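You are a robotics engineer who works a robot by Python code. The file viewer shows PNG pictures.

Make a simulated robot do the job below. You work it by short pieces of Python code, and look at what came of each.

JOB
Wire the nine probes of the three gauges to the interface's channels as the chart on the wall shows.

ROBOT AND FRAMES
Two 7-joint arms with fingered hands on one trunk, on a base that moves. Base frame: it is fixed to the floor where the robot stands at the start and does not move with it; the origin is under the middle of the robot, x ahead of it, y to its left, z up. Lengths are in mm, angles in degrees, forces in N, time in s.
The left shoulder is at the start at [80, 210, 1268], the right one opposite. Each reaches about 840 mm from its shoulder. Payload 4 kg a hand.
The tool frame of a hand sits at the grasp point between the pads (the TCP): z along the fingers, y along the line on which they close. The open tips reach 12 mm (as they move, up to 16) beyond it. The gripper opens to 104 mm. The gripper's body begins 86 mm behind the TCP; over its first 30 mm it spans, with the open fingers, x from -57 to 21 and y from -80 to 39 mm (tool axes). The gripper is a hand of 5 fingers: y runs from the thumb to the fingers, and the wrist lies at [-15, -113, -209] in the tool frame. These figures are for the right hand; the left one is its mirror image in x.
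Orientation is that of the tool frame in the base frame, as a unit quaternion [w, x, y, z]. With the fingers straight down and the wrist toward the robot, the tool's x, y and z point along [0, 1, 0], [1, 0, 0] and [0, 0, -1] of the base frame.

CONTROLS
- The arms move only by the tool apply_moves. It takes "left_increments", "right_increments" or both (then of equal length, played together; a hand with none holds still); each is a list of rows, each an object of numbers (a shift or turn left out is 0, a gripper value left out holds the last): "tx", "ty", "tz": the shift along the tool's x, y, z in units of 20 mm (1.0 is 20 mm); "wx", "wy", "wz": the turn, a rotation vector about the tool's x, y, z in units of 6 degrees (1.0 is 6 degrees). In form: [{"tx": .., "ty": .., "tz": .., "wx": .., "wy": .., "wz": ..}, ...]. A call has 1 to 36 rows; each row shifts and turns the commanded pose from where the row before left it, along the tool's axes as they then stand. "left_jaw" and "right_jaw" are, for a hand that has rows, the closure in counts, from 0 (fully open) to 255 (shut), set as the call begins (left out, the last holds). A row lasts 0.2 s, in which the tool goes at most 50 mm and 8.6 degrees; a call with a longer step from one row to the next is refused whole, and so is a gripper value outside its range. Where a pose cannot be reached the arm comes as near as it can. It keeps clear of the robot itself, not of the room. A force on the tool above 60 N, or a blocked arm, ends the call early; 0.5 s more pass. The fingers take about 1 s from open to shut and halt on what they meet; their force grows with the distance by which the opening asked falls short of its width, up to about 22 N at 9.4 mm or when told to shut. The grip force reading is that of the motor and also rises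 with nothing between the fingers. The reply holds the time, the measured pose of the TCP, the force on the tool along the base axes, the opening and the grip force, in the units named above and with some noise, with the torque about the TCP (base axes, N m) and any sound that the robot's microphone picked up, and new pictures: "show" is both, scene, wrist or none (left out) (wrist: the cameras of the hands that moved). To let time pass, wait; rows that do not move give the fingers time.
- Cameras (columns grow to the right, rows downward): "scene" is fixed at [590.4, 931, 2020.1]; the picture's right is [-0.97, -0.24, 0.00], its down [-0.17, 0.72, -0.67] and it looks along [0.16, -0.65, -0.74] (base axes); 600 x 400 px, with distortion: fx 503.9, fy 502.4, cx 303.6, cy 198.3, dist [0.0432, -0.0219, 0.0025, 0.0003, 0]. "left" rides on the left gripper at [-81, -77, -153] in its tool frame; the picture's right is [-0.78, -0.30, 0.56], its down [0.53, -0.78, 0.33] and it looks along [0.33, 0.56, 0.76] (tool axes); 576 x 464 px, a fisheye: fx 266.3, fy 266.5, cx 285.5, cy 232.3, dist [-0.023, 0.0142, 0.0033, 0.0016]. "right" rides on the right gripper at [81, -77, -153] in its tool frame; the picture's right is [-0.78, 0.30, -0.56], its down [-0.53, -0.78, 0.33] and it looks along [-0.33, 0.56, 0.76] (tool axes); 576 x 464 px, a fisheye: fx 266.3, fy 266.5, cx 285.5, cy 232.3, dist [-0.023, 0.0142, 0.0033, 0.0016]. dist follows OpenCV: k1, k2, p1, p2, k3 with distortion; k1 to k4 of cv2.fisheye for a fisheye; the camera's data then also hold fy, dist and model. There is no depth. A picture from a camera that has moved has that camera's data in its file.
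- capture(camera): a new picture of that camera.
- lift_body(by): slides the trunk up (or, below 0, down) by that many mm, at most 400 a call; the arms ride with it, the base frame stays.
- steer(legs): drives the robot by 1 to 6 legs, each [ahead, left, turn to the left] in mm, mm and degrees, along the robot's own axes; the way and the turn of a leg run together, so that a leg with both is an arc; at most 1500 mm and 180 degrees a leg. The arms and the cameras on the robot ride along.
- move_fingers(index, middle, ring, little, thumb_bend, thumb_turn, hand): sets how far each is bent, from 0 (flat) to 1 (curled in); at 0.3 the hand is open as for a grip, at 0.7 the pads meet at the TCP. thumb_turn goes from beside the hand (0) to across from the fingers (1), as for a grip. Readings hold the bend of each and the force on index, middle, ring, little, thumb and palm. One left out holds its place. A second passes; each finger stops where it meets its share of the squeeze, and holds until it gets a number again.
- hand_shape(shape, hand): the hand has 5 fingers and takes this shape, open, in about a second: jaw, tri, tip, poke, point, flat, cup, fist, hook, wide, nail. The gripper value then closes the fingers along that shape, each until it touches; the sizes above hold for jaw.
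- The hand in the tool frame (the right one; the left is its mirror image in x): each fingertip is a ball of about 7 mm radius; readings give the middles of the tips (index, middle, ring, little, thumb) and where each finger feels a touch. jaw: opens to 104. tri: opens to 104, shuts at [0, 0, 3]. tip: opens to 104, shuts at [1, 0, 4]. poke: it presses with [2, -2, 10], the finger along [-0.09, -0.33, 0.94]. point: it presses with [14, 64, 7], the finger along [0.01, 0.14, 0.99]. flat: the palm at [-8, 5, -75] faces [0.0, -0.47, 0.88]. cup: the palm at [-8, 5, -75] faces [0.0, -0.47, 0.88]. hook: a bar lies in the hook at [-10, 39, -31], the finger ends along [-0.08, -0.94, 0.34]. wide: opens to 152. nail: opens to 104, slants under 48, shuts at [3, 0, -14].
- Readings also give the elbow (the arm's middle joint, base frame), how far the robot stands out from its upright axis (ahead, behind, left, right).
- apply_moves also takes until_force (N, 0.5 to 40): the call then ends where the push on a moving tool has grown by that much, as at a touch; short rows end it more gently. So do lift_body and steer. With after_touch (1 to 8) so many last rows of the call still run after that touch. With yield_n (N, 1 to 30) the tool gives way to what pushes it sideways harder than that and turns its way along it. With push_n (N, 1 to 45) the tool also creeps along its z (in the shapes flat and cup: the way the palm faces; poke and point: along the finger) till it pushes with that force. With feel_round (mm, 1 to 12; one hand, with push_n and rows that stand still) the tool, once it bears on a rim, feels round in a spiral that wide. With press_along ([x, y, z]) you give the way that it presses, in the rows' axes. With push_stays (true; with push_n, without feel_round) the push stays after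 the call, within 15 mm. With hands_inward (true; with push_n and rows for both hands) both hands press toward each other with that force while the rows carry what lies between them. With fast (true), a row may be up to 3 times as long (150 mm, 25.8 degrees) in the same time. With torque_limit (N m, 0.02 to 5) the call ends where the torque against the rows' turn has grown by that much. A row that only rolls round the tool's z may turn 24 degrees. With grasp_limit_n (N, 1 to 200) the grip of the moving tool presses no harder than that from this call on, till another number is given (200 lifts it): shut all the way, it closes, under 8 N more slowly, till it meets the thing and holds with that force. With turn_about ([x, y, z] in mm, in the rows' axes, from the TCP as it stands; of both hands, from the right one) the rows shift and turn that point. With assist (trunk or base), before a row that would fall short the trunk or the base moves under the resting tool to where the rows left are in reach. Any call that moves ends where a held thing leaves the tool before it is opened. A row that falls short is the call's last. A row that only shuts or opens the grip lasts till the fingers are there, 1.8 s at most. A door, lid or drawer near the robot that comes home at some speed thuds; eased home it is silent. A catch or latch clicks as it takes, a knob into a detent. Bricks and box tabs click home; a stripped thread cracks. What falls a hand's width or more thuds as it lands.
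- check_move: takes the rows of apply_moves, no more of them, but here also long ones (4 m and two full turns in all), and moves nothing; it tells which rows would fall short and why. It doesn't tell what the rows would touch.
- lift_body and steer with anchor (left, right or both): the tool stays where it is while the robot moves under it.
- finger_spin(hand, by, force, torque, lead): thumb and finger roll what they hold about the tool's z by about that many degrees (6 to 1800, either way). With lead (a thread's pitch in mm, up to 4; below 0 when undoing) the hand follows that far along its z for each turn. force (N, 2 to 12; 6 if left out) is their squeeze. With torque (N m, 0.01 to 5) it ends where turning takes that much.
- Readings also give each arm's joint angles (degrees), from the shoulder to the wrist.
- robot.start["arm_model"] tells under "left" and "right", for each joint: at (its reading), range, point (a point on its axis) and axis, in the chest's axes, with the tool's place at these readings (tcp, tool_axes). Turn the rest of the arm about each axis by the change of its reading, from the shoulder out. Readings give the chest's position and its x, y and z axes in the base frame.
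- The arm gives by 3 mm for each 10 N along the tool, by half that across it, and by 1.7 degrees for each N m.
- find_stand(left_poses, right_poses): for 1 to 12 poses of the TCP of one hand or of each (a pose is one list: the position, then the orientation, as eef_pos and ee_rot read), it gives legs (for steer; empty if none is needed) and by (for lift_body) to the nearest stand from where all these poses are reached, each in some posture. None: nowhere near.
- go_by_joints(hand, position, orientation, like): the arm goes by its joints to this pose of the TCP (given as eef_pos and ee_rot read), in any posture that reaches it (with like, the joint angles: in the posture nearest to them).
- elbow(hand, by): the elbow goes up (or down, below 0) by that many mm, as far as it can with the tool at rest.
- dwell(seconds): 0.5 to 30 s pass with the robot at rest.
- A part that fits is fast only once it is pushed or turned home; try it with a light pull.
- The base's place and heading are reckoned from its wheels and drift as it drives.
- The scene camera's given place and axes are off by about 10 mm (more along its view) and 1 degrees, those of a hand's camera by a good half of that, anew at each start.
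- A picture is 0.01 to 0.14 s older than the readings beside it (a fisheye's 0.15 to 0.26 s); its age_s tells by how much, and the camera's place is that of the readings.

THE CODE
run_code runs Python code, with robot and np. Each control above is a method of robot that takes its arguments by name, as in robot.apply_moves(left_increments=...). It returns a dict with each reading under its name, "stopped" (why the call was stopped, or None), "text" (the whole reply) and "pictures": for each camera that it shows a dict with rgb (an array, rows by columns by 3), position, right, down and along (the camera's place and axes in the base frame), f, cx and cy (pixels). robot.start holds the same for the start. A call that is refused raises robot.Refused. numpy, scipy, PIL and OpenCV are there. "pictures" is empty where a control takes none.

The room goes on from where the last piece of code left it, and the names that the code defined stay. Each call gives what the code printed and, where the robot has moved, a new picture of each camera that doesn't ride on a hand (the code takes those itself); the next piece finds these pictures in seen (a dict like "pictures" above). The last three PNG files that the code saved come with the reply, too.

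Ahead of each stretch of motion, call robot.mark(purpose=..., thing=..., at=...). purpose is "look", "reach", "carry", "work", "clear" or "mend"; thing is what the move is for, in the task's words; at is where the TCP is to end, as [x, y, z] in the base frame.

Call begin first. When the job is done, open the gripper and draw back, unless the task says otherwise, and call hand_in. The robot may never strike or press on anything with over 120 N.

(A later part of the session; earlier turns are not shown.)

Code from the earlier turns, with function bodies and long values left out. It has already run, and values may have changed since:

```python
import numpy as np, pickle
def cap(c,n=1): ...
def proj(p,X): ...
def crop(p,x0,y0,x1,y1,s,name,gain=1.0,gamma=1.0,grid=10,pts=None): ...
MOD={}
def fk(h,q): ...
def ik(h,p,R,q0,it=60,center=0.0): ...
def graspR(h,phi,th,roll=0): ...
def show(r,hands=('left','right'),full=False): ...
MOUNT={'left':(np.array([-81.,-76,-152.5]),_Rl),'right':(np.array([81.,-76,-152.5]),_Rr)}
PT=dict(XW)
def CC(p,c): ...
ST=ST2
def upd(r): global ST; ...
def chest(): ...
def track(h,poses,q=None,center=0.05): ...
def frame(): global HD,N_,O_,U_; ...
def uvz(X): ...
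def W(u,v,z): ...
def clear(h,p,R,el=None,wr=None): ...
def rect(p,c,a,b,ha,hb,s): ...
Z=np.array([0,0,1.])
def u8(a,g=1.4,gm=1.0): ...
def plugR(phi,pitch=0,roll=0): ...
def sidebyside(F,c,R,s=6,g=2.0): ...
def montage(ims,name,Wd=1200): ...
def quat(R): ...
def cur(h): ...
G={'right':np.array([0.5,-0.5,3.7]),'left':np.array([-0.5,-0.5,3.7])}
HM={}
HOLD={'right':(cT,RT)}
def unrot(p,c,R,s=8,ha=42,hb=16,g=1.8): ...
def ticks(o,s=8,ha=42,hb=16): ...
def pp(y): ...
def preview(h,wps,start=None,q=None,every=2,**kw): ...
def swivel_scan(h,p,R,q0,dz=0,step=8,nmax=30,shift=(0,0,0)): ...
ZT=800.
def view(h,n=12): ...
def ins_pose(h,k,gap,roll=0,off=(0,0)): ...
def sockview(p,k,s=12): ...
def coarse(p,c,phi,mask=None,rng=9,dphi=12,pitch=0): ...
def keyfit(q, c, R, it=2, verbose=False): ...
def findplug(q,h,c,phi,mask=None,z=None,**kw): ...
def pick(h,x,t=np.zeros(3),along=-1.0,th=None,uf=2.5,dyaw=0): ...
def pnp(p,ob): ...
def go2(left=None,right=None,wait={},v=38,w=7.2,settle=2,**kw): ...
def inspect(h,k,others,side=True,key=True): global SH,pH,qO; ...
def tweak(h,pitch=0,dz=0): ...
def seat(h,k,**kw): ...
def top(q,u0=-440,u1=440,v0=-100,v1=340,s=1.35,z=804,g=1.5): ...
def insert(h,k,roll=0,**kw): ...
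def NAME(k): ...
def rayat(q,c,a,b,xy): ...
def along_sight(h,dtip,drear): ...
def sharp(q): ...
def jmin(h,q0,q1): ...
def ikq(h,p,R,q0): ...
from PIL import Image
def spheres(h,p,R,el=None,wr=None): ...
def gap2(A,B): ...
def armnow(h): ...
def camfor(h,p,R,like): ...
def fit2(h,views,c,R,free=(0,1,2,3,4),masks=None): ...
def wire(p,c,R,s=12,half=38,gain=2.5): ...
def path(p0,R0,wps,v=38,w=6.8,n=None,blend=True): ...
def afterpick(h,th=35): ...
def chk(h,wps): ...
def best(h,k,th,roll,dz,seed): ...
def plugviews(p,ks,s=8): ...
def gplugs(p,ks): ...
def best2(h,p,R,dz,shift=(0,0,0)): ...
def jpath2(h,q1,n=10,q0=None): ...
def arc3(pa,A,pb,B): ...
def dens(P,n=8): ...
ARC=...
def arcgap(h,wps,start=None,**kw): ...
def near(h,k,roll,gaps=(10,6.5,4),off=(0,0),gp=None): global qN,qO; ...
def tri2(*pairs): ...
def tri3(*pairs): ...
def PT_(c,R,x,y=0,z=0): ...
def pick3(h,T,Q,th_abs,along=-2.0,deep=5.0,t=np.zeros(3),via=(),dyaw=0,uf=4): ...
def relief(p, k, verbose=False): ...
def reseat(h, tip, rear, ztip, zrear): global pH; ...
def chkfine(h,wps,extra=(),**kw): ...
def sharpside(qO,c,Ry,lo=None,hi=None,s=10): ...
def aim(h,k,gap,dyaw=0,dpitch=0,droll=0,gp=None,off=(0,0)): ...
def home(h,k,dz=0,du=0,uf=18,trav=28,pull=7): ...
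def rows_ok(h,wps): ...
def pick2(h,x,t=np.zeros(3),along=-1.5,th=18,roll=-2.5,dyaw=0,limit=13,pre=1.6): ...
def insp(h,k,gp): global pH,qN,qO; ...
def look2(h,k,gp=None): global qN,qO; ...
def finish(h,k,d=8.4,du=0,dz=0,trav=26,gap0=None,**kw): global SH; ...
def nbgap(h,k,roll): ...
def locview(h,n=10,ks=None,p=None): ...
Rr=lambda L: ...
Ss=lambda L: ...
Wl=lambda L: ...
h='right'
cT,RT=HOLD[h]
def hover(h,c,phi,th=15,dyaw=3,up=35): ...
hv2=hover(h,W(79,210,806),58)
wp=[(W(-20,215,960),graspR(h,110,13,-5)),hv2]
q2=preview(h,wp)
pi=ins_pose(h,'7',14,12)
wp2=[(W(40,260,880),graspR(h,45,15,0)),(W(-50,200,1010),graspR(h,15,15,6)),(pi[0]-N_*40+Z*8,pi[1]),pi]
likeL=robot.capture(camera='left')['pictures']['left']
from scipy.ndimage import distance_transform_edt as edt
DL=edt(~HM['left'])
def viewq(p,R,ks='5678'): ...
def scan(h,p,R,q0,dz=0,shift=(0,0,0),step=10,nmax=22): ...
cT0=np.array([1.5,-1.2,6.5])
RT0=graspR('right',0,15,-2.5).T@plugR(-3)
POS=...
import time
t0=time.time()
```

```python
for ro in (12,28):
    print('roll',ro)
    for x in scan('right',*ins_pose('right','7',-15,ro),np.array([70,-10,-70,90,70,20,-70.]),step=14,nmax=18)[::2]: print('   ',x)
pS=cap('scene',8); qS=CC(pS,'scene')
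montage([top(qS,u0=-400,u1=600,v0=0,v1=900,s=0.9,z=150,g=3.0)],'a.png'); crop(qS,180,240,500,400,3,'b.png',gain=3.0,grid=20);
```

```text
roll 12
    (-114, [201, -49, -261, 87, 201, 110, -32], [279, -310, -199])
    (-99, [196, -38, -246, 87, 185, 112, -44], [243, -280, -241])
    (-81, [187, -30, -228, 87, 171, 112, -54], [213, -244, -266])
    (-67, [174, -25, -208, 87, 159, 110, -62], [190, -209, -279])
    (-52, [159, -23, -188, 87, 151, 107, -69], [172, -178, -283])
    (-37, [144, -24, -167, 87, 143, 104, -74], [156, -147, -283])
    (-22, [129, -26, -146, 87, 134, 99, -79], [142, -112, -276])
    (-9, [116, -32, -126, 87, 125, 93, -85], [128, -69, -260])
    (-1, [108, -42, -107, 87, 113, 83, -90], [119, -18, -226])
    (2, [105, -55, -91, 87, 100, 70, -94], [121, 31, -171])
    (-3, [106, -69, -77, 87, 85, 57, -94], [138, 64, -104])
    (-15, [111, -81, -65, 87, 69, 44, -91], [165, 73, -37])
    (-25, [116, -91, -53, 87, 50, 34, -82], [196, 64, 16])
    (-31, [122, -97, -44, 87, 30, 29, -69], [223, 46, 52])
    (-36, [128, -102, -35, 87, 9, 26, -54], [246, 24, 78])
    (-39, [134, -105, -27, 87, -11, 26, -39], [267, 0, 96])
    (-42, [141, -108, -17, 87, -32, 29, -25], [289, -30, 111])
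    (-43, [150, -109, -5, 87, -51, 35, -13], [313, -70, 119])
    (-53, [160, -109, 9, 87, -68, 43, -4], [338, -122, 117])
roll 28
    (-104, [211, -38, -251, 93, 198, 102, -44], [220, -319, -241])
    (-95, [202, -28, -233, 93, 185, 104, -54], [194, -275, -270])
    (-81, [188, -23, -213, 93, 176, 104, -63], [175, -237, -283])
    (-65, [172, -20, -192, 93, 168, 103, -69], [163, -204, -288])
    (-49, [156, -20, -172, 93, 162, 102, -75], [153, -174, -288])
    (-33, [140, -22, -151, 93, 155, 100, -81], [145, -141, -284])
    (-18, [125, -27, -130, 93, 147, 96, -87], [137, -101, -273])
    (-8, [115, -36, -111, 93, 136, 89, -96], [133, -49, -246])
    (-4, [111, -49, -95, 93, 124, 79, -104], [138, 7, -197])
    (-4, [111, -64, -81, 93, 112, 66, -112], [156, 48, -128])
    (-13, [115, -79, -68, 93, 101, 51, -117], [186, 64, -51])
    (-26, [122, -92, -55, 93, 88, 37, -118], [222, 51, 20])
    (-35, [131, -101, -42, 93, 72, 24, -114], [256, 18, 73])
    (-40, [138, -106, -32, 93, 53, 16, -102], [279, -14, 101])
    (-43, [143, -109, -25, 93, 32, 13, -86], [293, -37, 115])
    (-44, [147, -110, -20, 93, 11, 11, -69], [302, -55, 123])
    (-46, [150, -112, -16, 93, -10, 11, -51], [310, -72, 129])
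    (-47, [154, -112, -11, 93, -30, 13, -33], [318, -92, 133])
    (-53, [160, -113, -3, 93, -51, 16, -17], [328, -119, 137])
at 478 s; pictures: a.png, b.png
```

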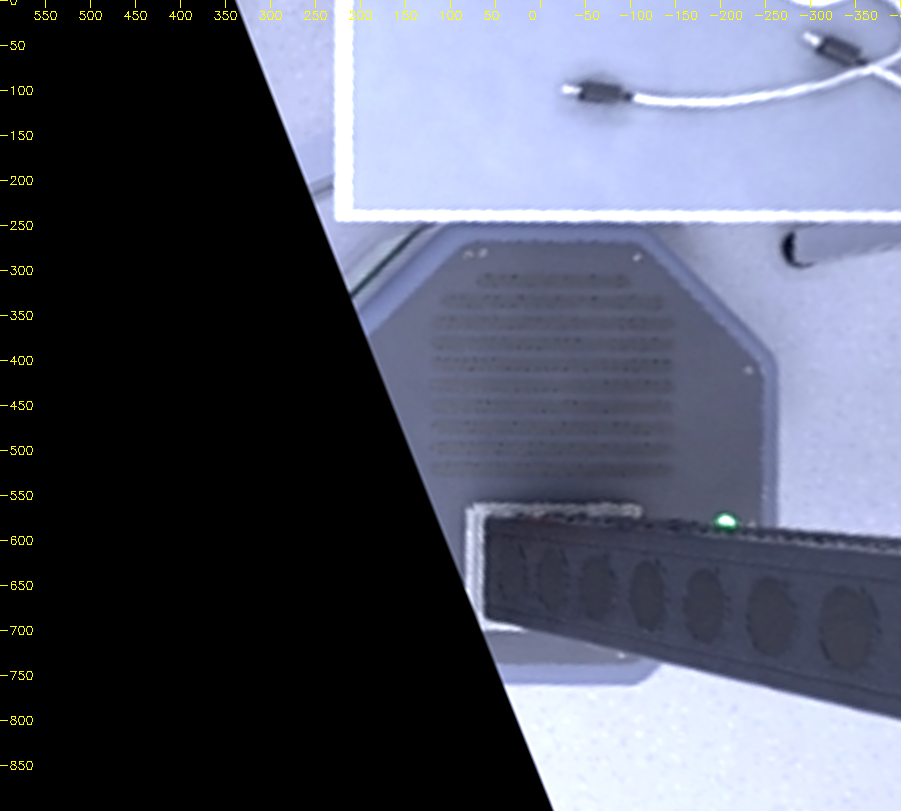

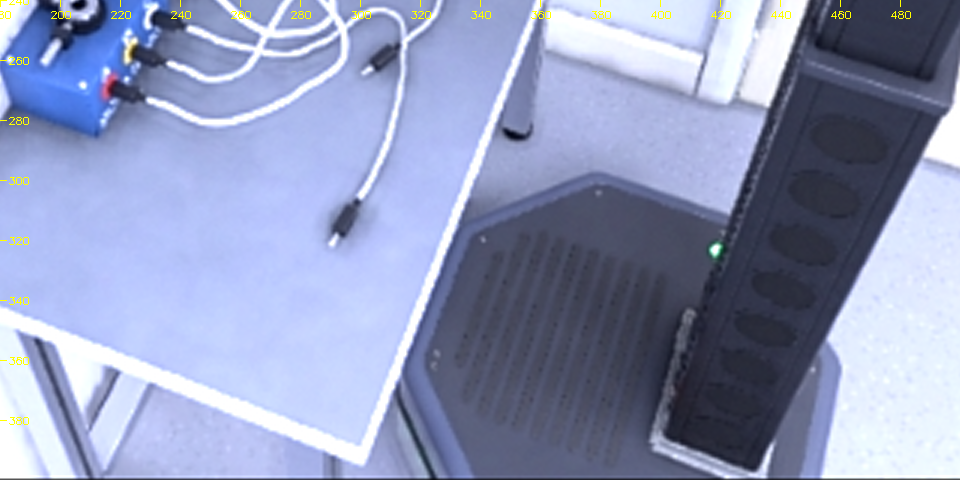

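```python
def eq(el): C,Rc=chest(); return (Rc.T@(el-C)).round().astype(int).tolist()
def trk(h,start,wps,q,dz=0,shift=np.zeros(3),every=3,center=0.3):
    d=np.array([0,0,dz])+shift; Ps=[(p-d,R) for p,R in path(*start,wps)]; T=track(h,Ps,q,center=center); rng=MOD[h]['rng']
    for i,((p,R),(q,e,el,wr)) in enumerate(zip(Ps,T)):
        if i%every==0 or i==len(Ps)-1 or e>1: print('   ',uvz(p+d)[0].round(),q.round(),round(e,1),eq(el),round(np.minimum(q-rng[:,0],rng[:,1]-q).min()))
    return T[-1][0]
for k in ('i7','i5','i6','i8'):
    s=scan('right',*POS[k],np.array([-60,70,95,95,95,60,-120.]),step=10,nmax=12); s=[x for x in s if x[0]>5]; print(k); [print('   ',x) for x in s[::3]]
pi=POS['i7']; q,e=ik('right',chest()[1].T@(pi[0]-chest()[0]),chest()[1].T@pi[1],np.array([-65,70,95,90,95,65,-120.]),center=0.3)
print('back to M2b'); trk('right',pi,[(pi[0]-N_*60+Z*8,pi[1]),(W(-50,200,1010),graspR('right',15,15,6)),(W(40,260,880),graspR('right',45,15,0)),POS['M2b']],q);
```

```text
i7
    (13, [-44, 25, 24, 87, 138, 102, -77], [149, -130, -280])
    (19, [-59, 29, 46, 87, 129, 96, -82], [134, -88, -268])
    (29, [-70, 39, 67, 87, 117, 86, -88], [121, -35, -239])
    (32, [-75, 52, 85, 87, 103, 74, -93], [119, 20, -187])
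    (33, [-74, 66, 100, 87, 88, 59, -95], [134, 60, -116])
    (33, [-70, 80, 114, 87, 71, 45, -91], [162, 73, -44])
    (21, [-64, 90, 126, 87, 51, 35, -82], [195, 64, 14])
    (10, [-58, 97, 137, 87, 29, 28, -69], [224, 45, 54])
i5
    (10, [-48, 32, 16, 75, 139, 105, -64], [169, -101, -264])
    (16, [-61, 36, 38, 75, 127, 99, -70], [145, -62, -252])
    (25, [-72, 43, 59, 75, 113, 90, -75], [124, -17, -224])
    (30, [-77, 54, 79, 75, 98, 79, -78], [112, 29, -177])
    (29, [-78, 67, 96, 75, 81, 66, -78], [115, 64, -114])
    (32, [-75, 79, 111, 75, 63, 55, -74], [136, 79, -49])
    (22, [-70, 89, 125, 75, 42, 46, -65], [166, 75, 7])
    (9, [-63, 96, 138, 75, 21, 41, -53], [198, 59, 48])
i6
    (11, [-47, 28, 21, 81, 138, 104, -71], [157, -115, -273])
    (18, [-61, 33, 43, 81, 127, 97, -76], [137, -74, -260])
    (27, [-72, 41, 64, 81, 114, 88, -82], [120, -25, -232])
    (30, [-77, 53, 82, 81, 100, 76, -86], [113, 25, -181])
    (30, [-77, 67, 98, 81, 84, 62, -86], [122, 63, -114])
    (34, [-73, 80, 113, 81, 66, 49, -82], [146, 77, -45])
    (21, [-67, 90, 126, 81, 46, 40, -73], [178, 71, 12])
    (9, [-61, 97, 138, 81, 24, 34, -60], [209, 53, 52])
i8
    (15, [-40, 22, 25, 91, 140, 100, -82], [144, -145, -285])
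    (21, [-55, 26, 47, 91, 132, 94, -88], [134, -104, -275])
    (30, [-67, 36, 68, 91, 121, 85, -94], [126, -49, -248])
    (35, [-72, 49, 86, 91, 108, 72, -100], [130, 10, -196])
    (36, [-71, 65, 100, 91, 94, 57, -103], [149, 52, -124])
    (33, [-66, 79, 114, 91, 78, 42, -102], [181, 66, -48])
    (21, [-59, 90, 126, 91, 59, 30, -94], [215, 55, 13])
    (11, [-53, 97, 136, 91, 37, 23, -80], [242, 34, 53])
back to M2b
    [ -92.   32. 1038.] [-77.  67. 102.  90.  89.  58. -96.] 0.0 [119, 64, -112] 30
    [ -79.  136. 1035.] [ -96.   79.  121.  109.   86.   41. -101.] 0.1 [30, 81, -49] 11
    [-35. 216. 994.] [-104.   88.  145.  110.   62.   13.  -81.] 0.1 [-5, 78, 8] 2
    [-15. 233. 967.] [-105.   85.  145.  105.   60.   14.  -81.] 15.7 [-12, 75, -10] 2
    [  6. 247. 936.] [-105.   81.  145.   98.   55.   15.  -79.] 32.5 [-12, 74, -33] 2
    [ 26. 256. 904.] [-105.   76.  145.   90.   48.   16.  -74.] 44.1 [-11, 70, -58] 2
    [ 43. 260. 875.] [-105.   76.  145.   87. -162.    1.  170.] 194.7 [-11, 71, -55] 2
    [ 59. 248. 847.] [-105.   70.  145.   79. -162.   -5.  170.] 173.3 [-9, 62, -90] 2
    [ 72. 228. 824.] [-105.   61.  145.   72. -162.   -8.  149.] 79.6 [-5, 47, -129] 2
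    [ 78. 215. 812.] [-105.   57.  144.   67. -162.   -9.  149.] 74.0 [-2, 38, -148] 2
at 478 s; pictures: none, as the robot has not moved
```

```python
def sols(h,p,R,seeds,dz=0,shift=np.zeros(3),step=10):
    out=[]
    for s in seeds:
        out+=scan(h,p,R,np.array(s,float),dz=dz,shift=shift,step=step,nmax=14)
    return [x for x in out if x[0]>=4]
def ebody(E): # rough clearance of the elbow (chest frame) from the trunk
    return np.linalg.norm(np.maximum([E[0]-20,abs(E[1])-90],0))-75
SEEDS=[[-50,25,30,90,100,40,-70],[-50,25,30,90,-60,-40,90],[-20,25,10,80,10,-30,0],[0,30,0,80,40,-80,-60]]
for du,dv,dz in ((0,0,0),(100,60,-50),(150,100,-50),(200,120,-80)):
    print('shift',du,dv,dz)
    for k,(p,R) in POS.items():
        s=[x for x in sols('right',p,R,SEEDS,dz=dz,shift=U_*du-N_*dv) if x[1][1]>8 and ebody(x[2])>15]
        s.sort(key=lambda x:np.linalg.norm(np.array(x[2])-[150,-170,-280])-2*min(x[0],20)); print('  ',k,len(s),s[:2])
```

```text
shift 0 0 0
   M2b 0 []
   i7 111 [(10, [-30, 23, 4, 87, 146, 105, -72], [163, -161, -283]), (10, [-31, 23, 6, 87, -35, -105, 108], [161, -158, -283])]
   M1b 54 [(35, [-66, 27, -38, 37, -30, -60, 126], [138, -105, -274]), (35, [-66, 27, -37, 37, -30, -60, 126], [137, -105, -274])]
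   i5 102 [(7, [-38, 31, 1, 75, 147, 108, -60], [186, -125, -266]), (8, [-41, 31, 6, 75, -36, -107, 119], [180, -118, -266])]
   R2b 58 [(13, [18, 21, 57, 49, -6, -102, -144], [177, -225, -283]), (13, [21, 20, 49, 49, -2, -102, -142], [166, -229, -286])]
   i6 106 [(8, [-35, 27, 3, 81, 146, 107, -66], [174, -144, -276]), (9, [-37, 27, 7, 81, -36, -106, 113], [170, -138, -276])]
   R1b 0 []
   i8 115 [(13, [-29, 20, 11, 91, 145, 102, -79], [151, -167, -288]), (13, [-29, 20, 11, 91, -35, -102, 101], [151, -167, -288])]
shift 100 60 -50
   M2b 0 []
   i7 115 [(15, [-21, 33, 15, 84, -38, -100, 87], [212, -155, -262]), (16, [-24, 33, 21, 84, -40, -99, 86], [211, -144, -261])]
   M1b 35 [(51, [-4, 14, -82, 71, -29, -64, 108], [150, -226, -291]), (51, [-4, 16, -84, 71, -28, -64, 109], [157, -226, -289])]
   i5 107 [(10, [-28, 36, 9, 78, -38, -105, 100], [218, -134, -253]), (12, [-32, 37, 16, 78, -42, -103, 98], [213, -119, -251])]
   R2b 58 [(14, [44, 42, 31, 25, -6, -101, -140], [217, -334, -236]), (14, [46, 41, 25, 25, -1, -101, -139], [211, -337, -238])]
   i6 114 [(13, [-26, 34, 15, 82, 141, 102, -87], [212, -139, -258]), (13, [-27, 34, 16, 82, -40, -102, 92], [212, -137, -258])]
   R1b 0 []
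   i8 116 [(18, [-18, 32, 20, 86, -38, -97, 81], [213, -161, -263]), (18, [-18, 33, 20, 86, -38, -97, 80], [213, -160, -263])]
shift 150 100 -50
   M2b 0 []
   i7 114 [(20, [-10, 38, 12, 75, -34, -95, 84], [244, -178, -247]), (21, [-12, 39, 14, 75, -36, -94, 83], [244, -172, -246])]
   M1b 0 []
   i5 112 [(17, [-22, 40, 14, 72, -39, -98, 93], [242, -140, -240]), (18, [-25, 41, 18, 72, 139, 97, -88], [240, -130, -238])]
   R2b 0 []
   i6 114 [(19, [-17, 39, 15, 74, -38, -96, 88], [242, -155, -244]), (19, [-17, 39, 15, 74, -38, -96, 88], [242, -154, -244])]
   R1b 29 [(57, [-33, 16, 90, 72, 23, -49, -44], [136, -149, -288]), (57, [-33, 16, 90, 72, 23, -49, -44], [135, -149, -288])]
   i8 114 [(24, [-10, 39, 21, 75, -37, -91, 76], [249, -175, -243]), (24, [-8, 39, 17, 75, -35, -91, 77], [249, -183, -245])]
shift 200 120 -80
   M2b 0 []
   i7 113 [(21, [-3, 45, 12, 71, -34, -94, 77], [273, -195, -227]), (21, [-3, 45, 12, 71, -34, -94, 77], [273, -196, -227])]
   M1b 0 []
   i5 112 [(18, [-17, 45, 17, 70, 140, 97, -95], [267, -148, -224]), (19, [-19, 46, 21, 70, -43, -96, 84], [266, -138, -221])]
   R2b 0 []
   i6 114 [(19, [-10, 45, 13, 71, -36, -96, 81], [270, -174, -227]), (19, [-10, 45, 13, 71, -36, -96, 81], [270, -174, -227])]
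   R1b 87 [(61, [-3, 18, 60, 70, 22, -54, -41], [158, -190, -288]), (61, [-3, 18, 61, 70, 22, -54, -41], [159, -190, -288])]
   i8 112 [(24, [0, 46, 16, 69, -34, -91, 72], [279, -207, -222]), (25, [-1, 46, 18, 69, -35, -90, 71], [280, -202, -221])]
at 478 s; pictures: none, as the robot has not moved
```

```python
def nat(h,p,R,dz=0,shift=np.zeros(3),seeds=None,jt=-45):
    s=[x for x in sols(h,p,R,seeds or [[-45,-15,20,90,-20,-45,70],[-45,20,0,80,-35,-90,100],[-45,20,60,60,0,-100,-100],[-45,-10,60,80,20,-40,-20]],dz=dz,shift=shift,step=6) if ebody(x[2])>15 and x[1][5]<0]
    s.sort(key=lambda x:abs(x[1][0]-jt)+0.3*abs(x[2][1]+200)-2*min(x[0],20)); return s
for du,dv,dz in ((0,0,0),(0,60,0),(100,0,-50),(100,60,-50),(150,100,-50)):
    print('shift',du,dv,dz)
    for k,(p,R) in POS.items():
        s=nat('right',p,R,dz=dz,shift=U_*du-N_*dv); print('  ',k,len(s),s[:1])
```

```text
shift 0 0 0
   M2b 86 [(51, [-45, -2, -27, 67, -48, -63, 121], [64, -238, -299])]
   i7 87 [(14, [-45, 25, 25, 87, -42, -101, 103], [148, -128, -280])]
   M1b 74 [(35, [-57, 32, -66, 37, -12, -63, 133], [176, -91, -257])]
   i5 87 [(9, [-45, 32, 11, 75, -39, -106, 117], [174, -109, -265])]
   R2b 104 [(16, [11, 29, 80, 49, -24, -99, -152], [219, -218, -265])]
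   i6 87 [(11, [-45, 28, 18, 81, -41, -104, 110], [160, -120, -274])]
   R1b 85 [(39, [-44, -27, 23, 81, -29, -22, 79], [-39, -311, -259])]
   i8 87 [(17, [-45, 23, 32, 91, -42, -98, 96], [141, -134, -283])]
shift 0 60 0
   M2b 116 [(59, [-46, 3, -17, 63, -46, -56, 113], [78, -219, -301])]
   i7 87 [(20, [-39, 35, 25, 73, -44, -95, 102], [194, -108, -257])]
   M1b 79 [(30, [-52, 35, -66, 32, -11, -56, 128], [193, -91, -249])]
   i5 87 [(18, [-45, 42, 23, 60, -47, -97, 113], [204, -73, -234])]
   R2b 29 [(21, [16, 36, 78, 37, -31, -94, -145], [250, -241, -244])]
   i6 87 [(20, [-45, 39, 29, 67, -48, -95, 106], [194, -82, -244])]
   R1b 99 [(50, [-45, -16, 33, 75, -14, -23, 54], [-1, -273, -284])]
   i8 87 [(22, [-37, 33, 29, 77, -45, -93, 95], [190, -116, -262])]
shift 100 0 -50
   M2b 75 [(44, [-45, -22, -10, 91, -49, -55, 104], [-14, -307, -270])]
   i7 87 [(17, [-45, 28, 44, 99, -48, -98, 79], [159, -109, -270])]
   M1b 100 [(51, [-44, 1, -36, 74, -42, -64, 106], [79, -227, -300])]
   i5 83 [(9, [-46, 29, 29, 92, -47, -106, 94], [161, -110, -270])]
   R2b 98 [(13, [33, 43, 79, 39, -47, -102, -158], [258, -307, -220])]
   i6 87 [(12, [-45, 28, 35, 96, -47, -103, 87], [158, -115, -273])]
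   R1b 86 [(37, [-30, -29, 38, 89, 29, -25, 8], [-66, -278, -256])]
   i8 87 [(20, [-41, 29, 48, 100, -46, -95, 72], [167, -114, -269])]
shift 100 60 -50
   M2b 80 [(51, [-43, -15, -3, 87, -42, -50, 93], [6, -279, -284])]
   i7 87 [(21, [-35, 37, 37, 84, -48, -94, 81], [207, -107, -250])]
   M1b 116 [(58, [-44, 5, -26, 71, -40, -57, 97], [88, -213, -300])]
   i5 87 [(18, [-45, 41, 36, 78, -53, -97, 92], [199, -75, -238])]
   R2b 29 [(20, [37, 51, 87, 25, -57, -95, -149], [274, -334, -191])]
   i6 87 [(21, [-43, 40, 41, 82, -53, -94, 85], [200, -80, -240])]
   R1b 105 [(46, [-45, -20, 53, 83, 25, -30, 11], [-14, -278, -279])]
   i8 87 [(20, [-23, 34, 28, 86, -41, -95, 78], [214, -144, -259])]
shift 150 100 -50
   M2b 82 [(51, [-44, -15, 11, 87, -33, -42, 80], [3, -277, -284])]
   i7 87 [(20, [-9, 38, 10, 75, -33, -95, 85], [244, -182, -248])]
   M1b 116 [(62, [-45, -1, -11, 76, -38, -48, 84], [64, -230, -300])]
   i5 87 [(22, [-32, 43, 31, 72, -49, -93, 88], [236, -102, -230])]
   R2b 0 []
   i6 87 [(20, [-19, 40, 18, 74, -40, -95, 87], [242, -147, -243])]
   R1b 113 [(69, [-30, 9, 77, 72, 27, -46, -35], [105, -173, -297])]
   i8 87 [(24, [-8, 39, 18, 75, -36, -91, 77], [249, -182, -245])]
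at 478 s; pictures: none, as the robot has not moved
```

```python
def armq(h,q):
    C,Rc=chest(); x,Rx,P_,A=fk(h,np.array(q,float)); P_=P_@Rc.T+C; X,rad=spheres(h,Rc@x+C,Rc@Rx,P_[3],P_[5])
    t=np.linspace(0.2,0.9,3)[:,None]; return np.r_[X,P_[1]+(P_[3]-P_[1])*t],np.r_[rad,58,58,58]
QR={k:np.array(nat('right',*POS[k])[0][1],float) for k in POS}
AR={k:armq('right',q) for k,q in QR.items()}
PL=(np.vstack([dens([PT[k]-N_*2,PT[k]-N_*38],4) for k in '1234']),np.full(16,7.)); AA=np.vstack(list(ARC.values()))[::2]; AA=(AA,np.full(len(AA),2.))
rng_=np.random.default_rng(0); res=[]
for i in range(9000):
    u,v,z=rng_.uniform([130,30,960],[340,200,1130]); phi,th,ro=rng_.uniform([-185,-10,-35],[-90,55,20])
    p,R=W(u,v,z),graspR('left',phi,th,ro); cp=p+R@MOUNT['left'][0]; d=uvz(cp)[0]-uvz(PT['6'])[0]
    az=np.degrees(np.arctan2(d[1]-10,d[0])); el=np.degrees(np.arctan2(d[2],np.hypot(d[0],d[1]))); D=np.linalg.norm(d)
    if az>33 or az<10 or el>33 or D>420: continue
    if clear('left',p,R)[0]<22: continue
    S=spheres('left',p,R)
    if gap2(S,PL)<20 or gap2(S,AA)<18: continue
    g={k:round(gap2(S,AR[k])) for k in ('M2b','i7','M1b','i5')}
    if min(g.values())<30: continue
    vq=viewq(p,R)
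    if not vq[2] or min(vq[3])<12: continue
    res.append((round(D+3*max(0,az-20)+3*max(0,el-20)),np.round([u,v,z,phi,th,ro]).astype(int).tolist(),round(az),round(el),round(D),g))
res.sort(key=lambda x:x[0]); print(len(res))
for x in res[:14]:
    u,v,z,phi,th,ro=x[1]; p,R=W(u,v,z),graspR('left',phi,th,ro)
    s=[y for y in sols('left',p,R,[[-45,20,0,80,35,-90,-100],[20,40,30,90,0,-100,0],[-45,20,60,90,40,-90,60]],step=12) if ebody(y[2])>15]; s.sort(key=lambda y:-y[0]); print(x,s[:1])
```

```text
395
(349, [206, 75, 975, -92, 48, 19], 16, 21, 346, {'M2b': 165, 'i7': 221, 'M1b': 144, 'i5': 135}) [(36, [65, 4, -42, 87, 47, -79, 2], [68, 221, -300])]
(376, [253, 52, 964, -110, 23, -11], 26, 14, 358, {'M2b': 165, 'i7': 241, 'M1b': 150, 'i5': 164}) [(46, [58, 1, -28, 87, 51, -69, -46], [63, 204, -300])]
(381, [259, 52, 985, -115, 35, 8], 14, 21, 379, {'M2b': 215, 'i7': 249, 'M1b': 176, 'i5': 161}) [(37, [70, 28, -63, 76, 66, -77, -19], [106, 339, -269])]
(382, [269, 62, 987, -104, 34, 14], 14, 22, 375, {'M2b': 210, 'i7': 241, 'M1b': 173, 'i5': 152}) [(35, [71, 22, -57, 83, 54, -80, -7], [94, 310, -282])]
(382, [245, 126, 968, -115, 34, 15], 24, 20, 371, {'M2b': 148, 'i7': 235, 'M1b': 111, 'i5': 151}) [(25, [79, 11, -58, 88, 47, -90, -21], [70, 259, -296])]
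(385, [153, 198, 1004, -179, 44, 6], 30, 26, 339, {'M2b': 53, 'i7': 168, 'M1b': 100, 'i5': 98}) [(37, [51, 57, -107, 76, 112, -78, -45], [221, 420, -156])]
(387, [239, 128, 976, -132, 42, 13], 20, 19, 386, {'M2b': 152, 'i7': 254, 'M1b': 112, 'i5': 168}) [(33, [74, 59, -111, 75, 113, -59, -27], [132, 463, -149])]
(388, [222, 93, 974, -109, 28, -5], 31, 18, 355, {'M2b': 151, 'i7': 217, 'M1b': 124, 'i5': 143}) [(50, [-54, -16, 67, 95, 58, -62, -27], [9, 272, -285])]
(388, [133, 140, 1022, -166, 35, 7], 29, 32, 324, {'M2b': 120, 'i7': 138, 'M1b': 158, 'i5': 61}) [(46, [52, 59, -101, 80, 106, -69, -34], [222, 424, -150])]
(388, [232, 136, 986, -175, 40, 4], 17, 20, 388, {'M2b': 130, 'i7': 238, 'M1b': 107, 'i5': 164}) [(35, [50, 65, -111, 58, 126, -80, -64], [241, 430, -120])]
(388, [233, 57, 1007, -128, 12, -9], 29, 21, 358, {'M2b': 184, 'i7': 213, 'M1b': 176, 'i5': 132}) [(37, [66, 7, -47, 96, 47, -78, -47], [73, 236, -299])]
(389, [216, 97, 969, -136, 32, -3], 24, 17, 376, {'M2b': 162, 'i7': 253, 'M1b': 127, 'i5': 170}) [(33, [74, 21, -66, 77, 69, -82, -44], [89, 311, -282])]
(391, [188, 169, 1014, -152, 48, 15], 24, 27, 360, {'M2b': 92, 'i7': 202, 'M1b': 116, 'i5': 114}) [(41, [65, 57, -105, 79, 109, -74, -25], [165, 447, -159])]
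(391, [208, 102, 978, -107, 43, 1], 27, 18, 371, {'M2b': 142, 'i7': 238, 'M1b': 122, 'i5': 157}) [(44, [-63, -13, 80, 89, 66, -71, -22], [26, 265, -290])]
at 478 s; pictures: none, as the robot has not moved
```

```python
PV=(W(238,88,1005),graspR('left',-112,28,3)); d=uvz(PV[0]+PV[1]@MOUNT['left'][0])[0]; print(d,viewq(*PV),clear('left',*PV),gap2(spheres('left',*PV),AA),gap2(spheres('left',*PV),PL))
tp,tR=cur('left')
wl=[(tp-N_*14-tR[:,2]*26,tR),(W(120,85,1085),graspR('left',-30,18,10)),(W(215,105,1070),graspR('left',-85,25,5)),PV]
qL=preview('left',wl,w=7.8); print(arcgap('left',wl,w=7.8))
```

```text
[ 255.39  152.56 1181.42] (array([ 255.,  153., 1181.]), [[419, 97], [438, 89], [454, 83], [467, 78]], True, [207.0, 226.0, 242.0, 255.0]) (42, 'iface', 2) 43.39445879160719 49.378194054145524
[  91.   31. 1046.] [  99.  -48. -102.   87.  -72.  -82.   98.] 0.0 [ 584.  118. 1208.] (21, 'iface', 0)
[ 106.   68. 1076.] [ 88. -47. -96. 102. -70. -81.  82.] 0.0 [ 545.  124. 1208.] (56, 'iface', 0)
[ 127.   87. 1085.] [ 82. -42. -90. 114. -58. -79.  62.] 0.0 [ 526.  149. 1190.] (70, 'iface', 0)
[ 155.   94. 1083.] [ 78. -32. -81. 122. -37. -78.  44.] 0.0 [ 525.  193. 1160.] (70, 'iface', 1)
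[ 184.  100. 1079.] [ 69. -19. -64. 125. -10. -81.  29.] 0.0 [ 534.  255. 1131.] (69, 'iface', 1)
[ 209.  104. 1073.] [ 63. -11. -46. 123.  12. -83.  10.] 0.0 [ 546.  287. 1121.] (67, 'iface', 1)
[ 225.  103. 1056.] [ 59.  -4. -35. 115.  30. -86.  -7.] 0.0 [ 567.  316. 1115.] (61, 'iface', 1)
[ 236.   91. 1016.] [ 56.   3. -31. 100.  41. -87. -23.] 0.0 [ 591.  345. 1113.] (46, 'iface', 2)
[ 238.   88. 1005.] [ 55.   5. -29.  96.  43. -87. -26.] 0.0 [ 599.  352. 1113.] (42, 'iface', 2)
every row is in reach
{'L1': 17, 'L2': 42, 'M3': 192, 'M5': 41, 'M4': 18}
at 478 s; pictures: scene
```

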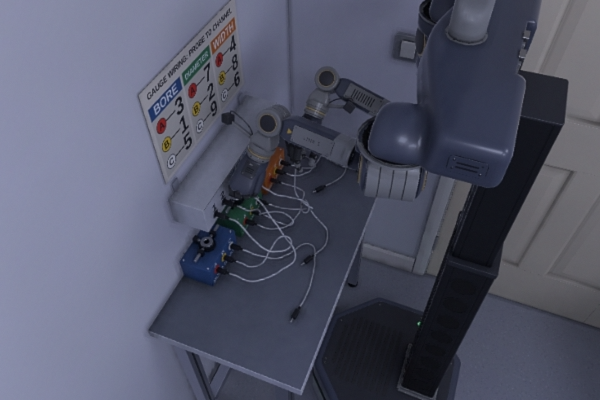

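```python
PV=(W(240,80,997),graspR('left',-118,30,0)); print(viewq(*PV),clear('left',*PV),gap2(spheres('left',*PV),AA),gap2(spheres('left',*PV),PL))
wl=[(tp-N_*14-tR[:,2]*26,tR),(W(120,85,1085),graspR('left',-30,18,10)),(W(218,102,1070),graspR('left',-88,26,4)),PV]
robot.mark(purpose='clear',thing='bore gauge probe A lead, seated in channel 3',at=PV[0].tolist())
r=go2(left=wl,wait={'left':3},left_jaw=205,w=7.8,settle=3)
qL=view('left',16); Image.fromarray(u8(qL['rgb'],1.2,0.9)).resize((1152,928),Image.BICUBIC).save('a.png')
hv2=hover('right',W(79,210,806),58)
s=nat('right',*hv2); print(s[:3]); jpath2('right',np.array(s[0][1],float))
```

```text
(array([ 273.,  149., 1170.]), [[404, 96], [420, 88], [434, 82], [446, 77]], True, [196.0, 213.0, 228.0, 240.0]) (37, 'iface', 2) 45.87170485018793 47.81158631432269
t 483.7 stopped None
left pos [940.0, 296.8, 997.0] F [0.1, 0.2, 0.6] w 23.5 gf 0.1 ff [0.0, 0.0, 0.0, 0.0, 0.0, 0.0] q [66.9, 10.1, -44.0, 89.7, 51.9, -85.4, -32.0] elb [609.9, 377.6, 1112.4]
    [] rows 23
   err left [-0.86  0.77 -0.84] [-0.02  0.08 -0.01]
[(48, [-45, -4, -26, 75, -46, -67, 115], [55, -246, -298]), (48, [-44, -4, -27, 75, -47, -67, 114], [55, -245, -298]), (48, [-46, -4, -25, 75, -46, -67, 115], [56, -246, -298])]
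   0.0 [ -78.  147. 1017.] elb [-194.  438. 1113.] wr [-229.  153. 1201.] (77, 'iface', 7) 285
   0.1 [-58. 161. 987.] elb [-192.  438. 1112.] wr [-189.  146. 1186.] (78, 'iface', 7) 260
   0.2 [-40. 175. 960.] elb [-190.  439. 1112.] wr [-149.  147. 1170.] (86, 'iface', 7) 242
   0.3 [-25. 188. 934.] elb [-190.  440. 1112.] wr [-108.  154. 1155.] (99, 'iface', 7) 228
   0.4 [-12. 198. 909.] elb [-190.  443. 1113.] wr [ -70.  168. 1138.] (88, 'table', 0) 208
   0.5 [ -2. 206. 886.] elb [-191.  445. 1113.] wr [ -35.  189. 1122.] (66, 'table', 0) 188
   0.6 [  7. 210. 867.] elb [-194.  448. 1113.] wr [  -4.  215. 1105.] (47, 'table', 0) 163
   0.7 [ 18. 211. 853.] elb [-198.  449. 1113.] wr [  22.  246. 1089.] (35, 'table', 0) 151
   0.8 [ 32. 210. 844.] elb [-203.  450. 1114.] wr [  42.  280. 1072.] (28, 'table', 0) 150
   0.9 [ 51. 211. 841.] elb [-208.  450. 1114.] wr [  54.  316. 1055.] (28, 'table', 0) 146
   1.0 [ 76. 216. 844.] elb [-215.  448. 1115.] wr [  60.  353. 1038.] (33, 'table', 0) 126
at 484 s; pictures: scene, a.png
```

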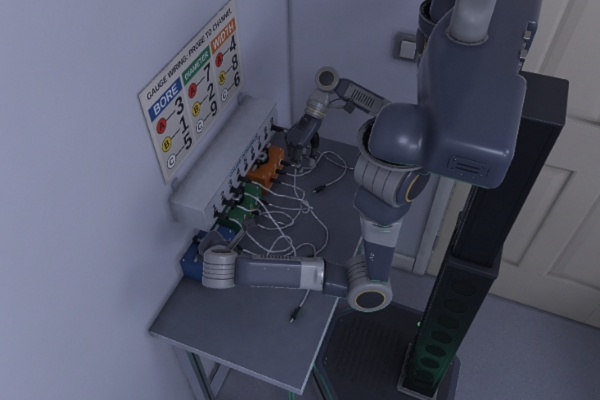

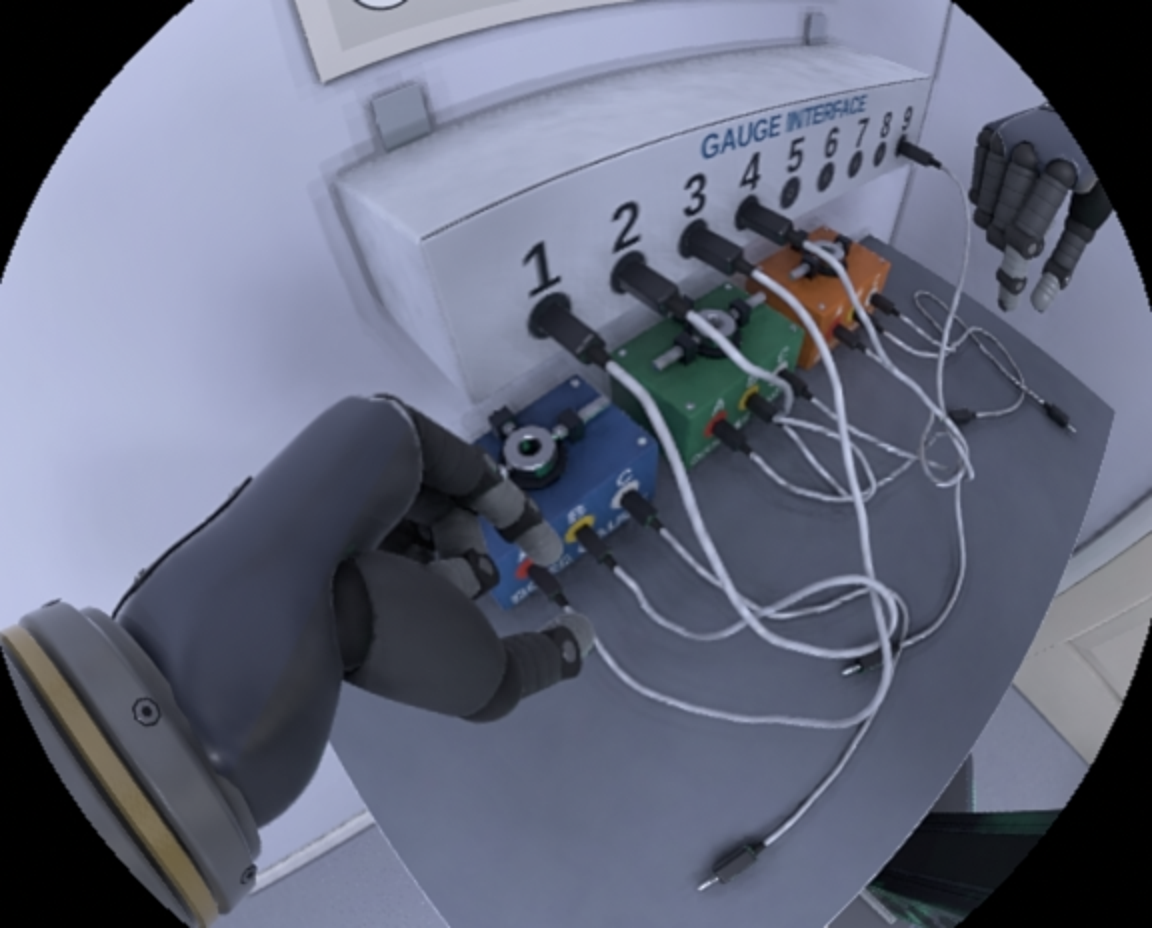

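```python
def jgap(h,q1,n=20,q0=None):
    C,Rc=chest(); q0=np.array(ST[h+'_joint angles']) if q0 is None else q0; out={}
    Ss_=[spheres(h,Rc@x+C,Rc@R) for x,R,_,_ in (fk(h,q0+(q1-q0)*t) for t in np.linspace(0,1,n+1))]
    return {k:round(min(gap2(S,(Pn,np.full(len(Pn),2.))) for S in Ss_)) for k,Pn in ARC.items()}
ARC['M2']=Wl([(-36,176,876),(-37,205,836),(-21,233,815),(7,238,803)])
for pos,phi in ((W(70,235,905),64),(W(60,250,920),66),(W(70,240,940),64)):
    hv=(pos,graspR('right',phi,15,-2.5)); s=nat('right',*hv); q1=np.array(s[0][1],float); print(uvz(pos),s[0],jgap('right',q1)); 
jpath2('right',q1)
```

```text
[[ 70. 235. 905.]] (43, [-45, -11, -26, 91, -47, -72, 105], [32, -268, -292]) {'L1': 77, 'L2': 72, 'M3': 17, 'M5': 17, 'M4': 100, 'M2': 47}
[[ 60. 250. 920.]] (43, [-45, -15, -27, 97, -48, -72, 102], [17, -284, -286]) {'L1': 77, 'L2': 81, 'M3': 30, 'M5': 29, 'M4': 107, 'M2': 63}
[[ 70. 240. 940.]] (38, [-44, -11, -28, 98, -46, -77, 101], [30, -270, -291]) {'L1': 72, 'L2': 67, 'M3': 33, 'M5': 31, 'M4': 106, 'M2': 66}
   0.0 [ -78.  147. 1017.] elb [-194.  438. 1113.] wr [-229.  153. 1201.] (77, 'iface', 7) 285
   0.1 [-54. 163. 997.] elb [-189.  440. 1112.] wr [-186.  151. 1195.] (82, 'iface', 7) 258
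   0.2 [-34. 180. 979.] elb [-186.  444. 1113.] wr [-144.  157. 1189.] (93, 'iface', 7) 240
   0.3 [-16. 196. 963.] elb [-184.  450. 1113.] wr [-104.  169. 1183.] (108, 'iface', 7) 222
   0.4 [ -2. 210. 948.] elb [-185.  456. 1114.] wr [ -67.  187. 1177.] (124, 'iface', 6) 204
   0.5 [ 10. 221. 936.] elb [-188.  463. 1114.] wr [ -35.  211. 1170.] (116, 'table', 0) 178
   0.6 [ 19. 229. 926.] elb [-194.  469. 1115.] wr [  -7.  239. 1163.] (106, 'table', 0) 163
   0.7 [ 29. 233. 920.] elb [-203.  474. 1117.] wr [  15.  271. 1155.] (102, 'table', 0) 143
   0.8 [ 39. 235. 920.] elb [-214.  477. 1118.] wr [  31.  305. 1148.] (105, 'table', 0) 125
   0.9 [ 53. 236. 927.] elb [-226.  477. 1120.] wr [  41.  341. 1140.] (113, 'table', 0) 108
   1.0 [ 70. 238. 940.] elb [-239.  474. 1121.] wr [  45.  376. 1133.] (129, 'table', 0) 95
at 484 s; pictures: none, as the robot has not moved
```

```python
h='right'
hv=(W(70,240,932),graspR('right',63,15,-2.5)); q1=np.array(nat('right',*hv)[0][1],float); print(q1,jgap('right',q1))
robot.mark(purpose='reach',thing='free plug of the diameter gauge probe A lead',at=W(79,210,812).tolist())
r=upd(robot.go_by_joints(hand='right',position=hv[0].tolist(),orientation=list(map(float,quat(hv[1]))),like=q1.tolist())); show(r,[h]); print(r['text'][r['text'].find('chest axes'):])
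qR=view('right',16); x,im=findplug(qR,h,W(79,210,806),58,HM[h])
montage([im],'a.png'); Image.fromarray(u8(qR['rgb'],1.4,0.9)).resize((1152,928),Image.BICUBIC).save('b.png')
```

```text
[-45. -11. -28.  96. -46. -77. 103.] {'L1': 77, 'L2': 72, 'M3': 30, 'M5': 29, 'M4': 106, 'M2': 64}
t 487.6 stopped None
right pos [760.8, 147.4, 933.4] F [0.8, 0.1, 0.0] w 31.3 gf 0.0 ff [0.1, 0.1, 0.1, 0.0, 0.0, 0.0] q [-44.9, -10.9, -28.0, 96.8, -46.3, -77.5, 102.9] elb [491.8, -129.0, 1121.8]
chest axes: [[0.9917, -0.1289, -0.0013], [0.1289, 0.9917, -0.0006], [0.0014, 0.0004, 1.0]]
  span front-rear 39.5
plug [790.2  154.7  806.    57.67] [ 80.58 211.03 806.  ]
at 488 s; pictures: scene, a.png, b.png
```

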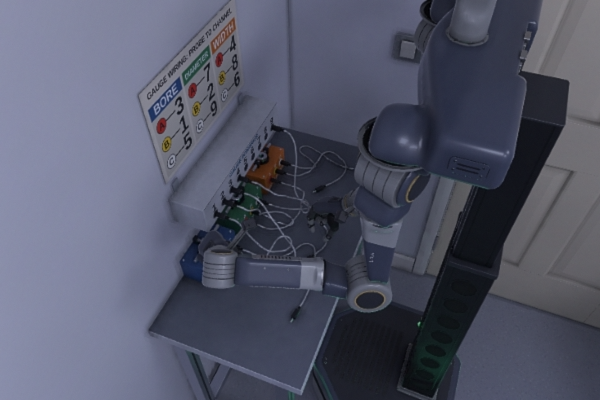

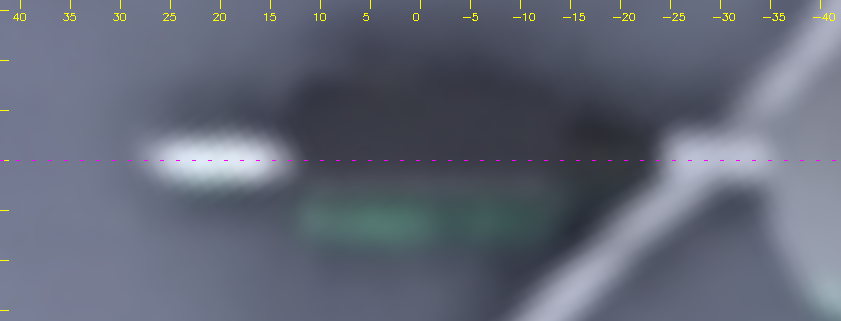

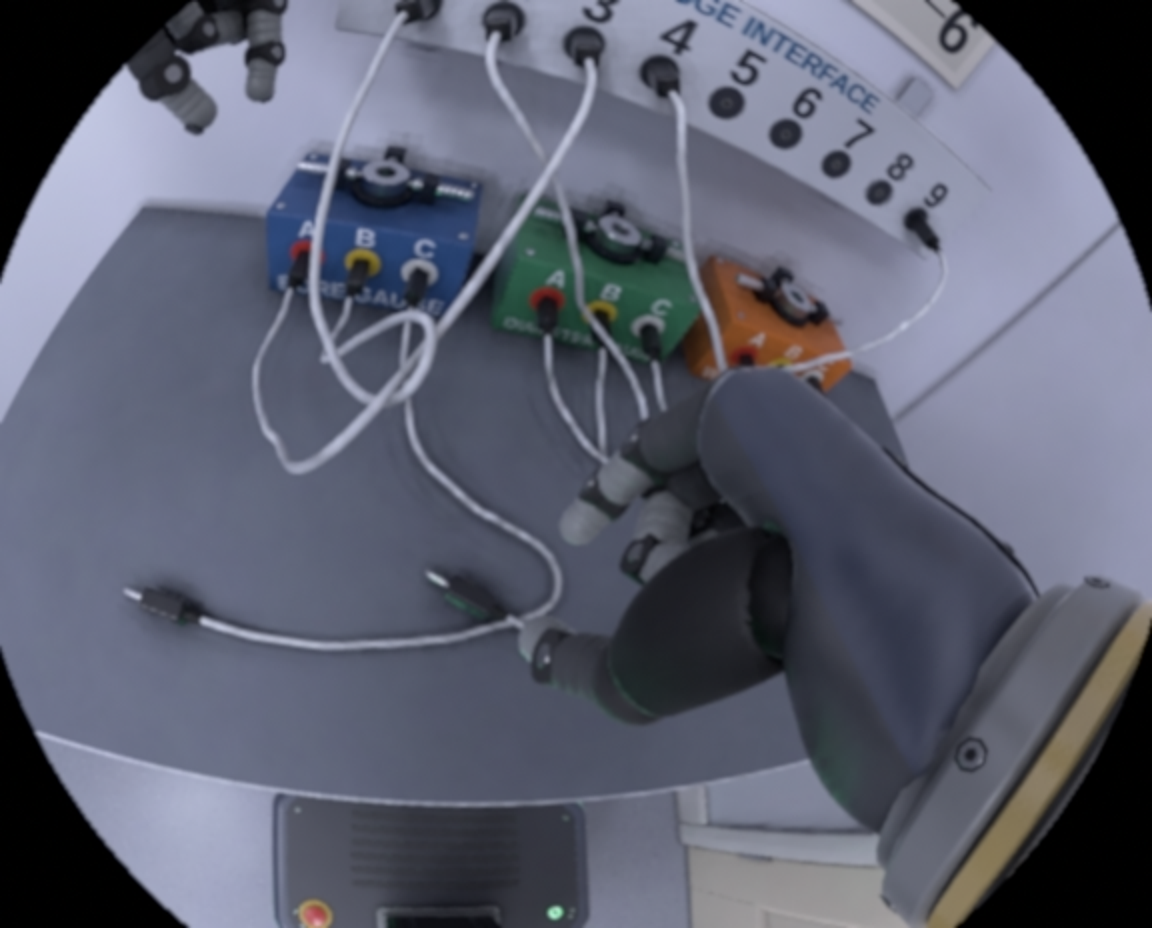

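```python
hv=hover(h,x[:3],x[3],up=30); hv=(hv[0]+hv[1][:,1]*2,hv[1])
print(arcgap(h,[hv]))
r=go2(right=[hv],right_jaw=222,v=30)
print(r['right_fingertips'][0],r['right_fingertips'][4])
qR=view('right',16); x,im=findplug(qR,h,x[:3],x[3],HM[h])
montage([im,ticks(u8(rect(qR,x[:3]-Z*4,-plugR(x[3])[:,0],plugR(x[3])[:,1],42,32,10),1.6,0.8),10)],'a.png')
```

```text
{'L1': 69, 'L2': 64, 'M3': 61, 'M5': 60, 'M4': 100, 'M2': 63}
t 489.3 stopped None
right pos [785.6, 153.4, 840.5] F [-0.5, 0.5, -0.5] w 11.8 gf 0.0 ff [0.0, 0.0, 0.0, 0.0, 0.0, 0.0] q [-43.3, -4.4, -27.6, 74.8, -47.0, -66.1, 115.3] elb [519.2, -109.1, 1112.1]
    [] rows 7
   err right [ 0.49  0.05 -0.52] [0.14 0.13 0.03]
[-0.4, 13.4, 3.3] [0.4, -14.0, 2.7]
  span front-rear 32.0
plug [794.24 155.47 806.    68.22] [ 81.84 207.11 806.  ]
at 489 s; pictures: scene, a.png
```

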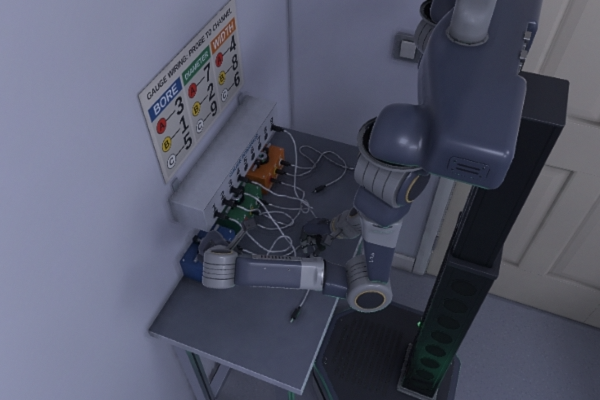

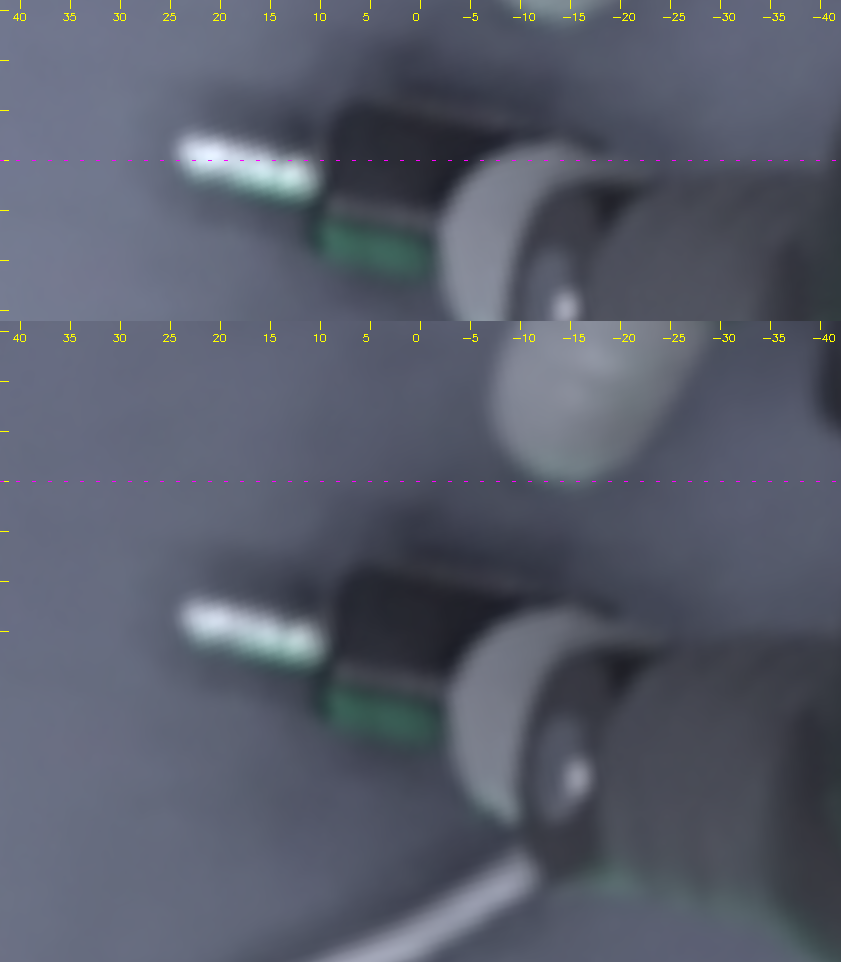

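```python
x=np.array([790.2,154.7,806,57.67,0])
im=ticks(unrot(qR,x[:3],plugR(x[3]),s=10),10)
montage([im,sidebyside(qR,x[:3],plugR(x[3])) if False else im],'a.png')
```

```text
at 489 s; pictures: a.png
```

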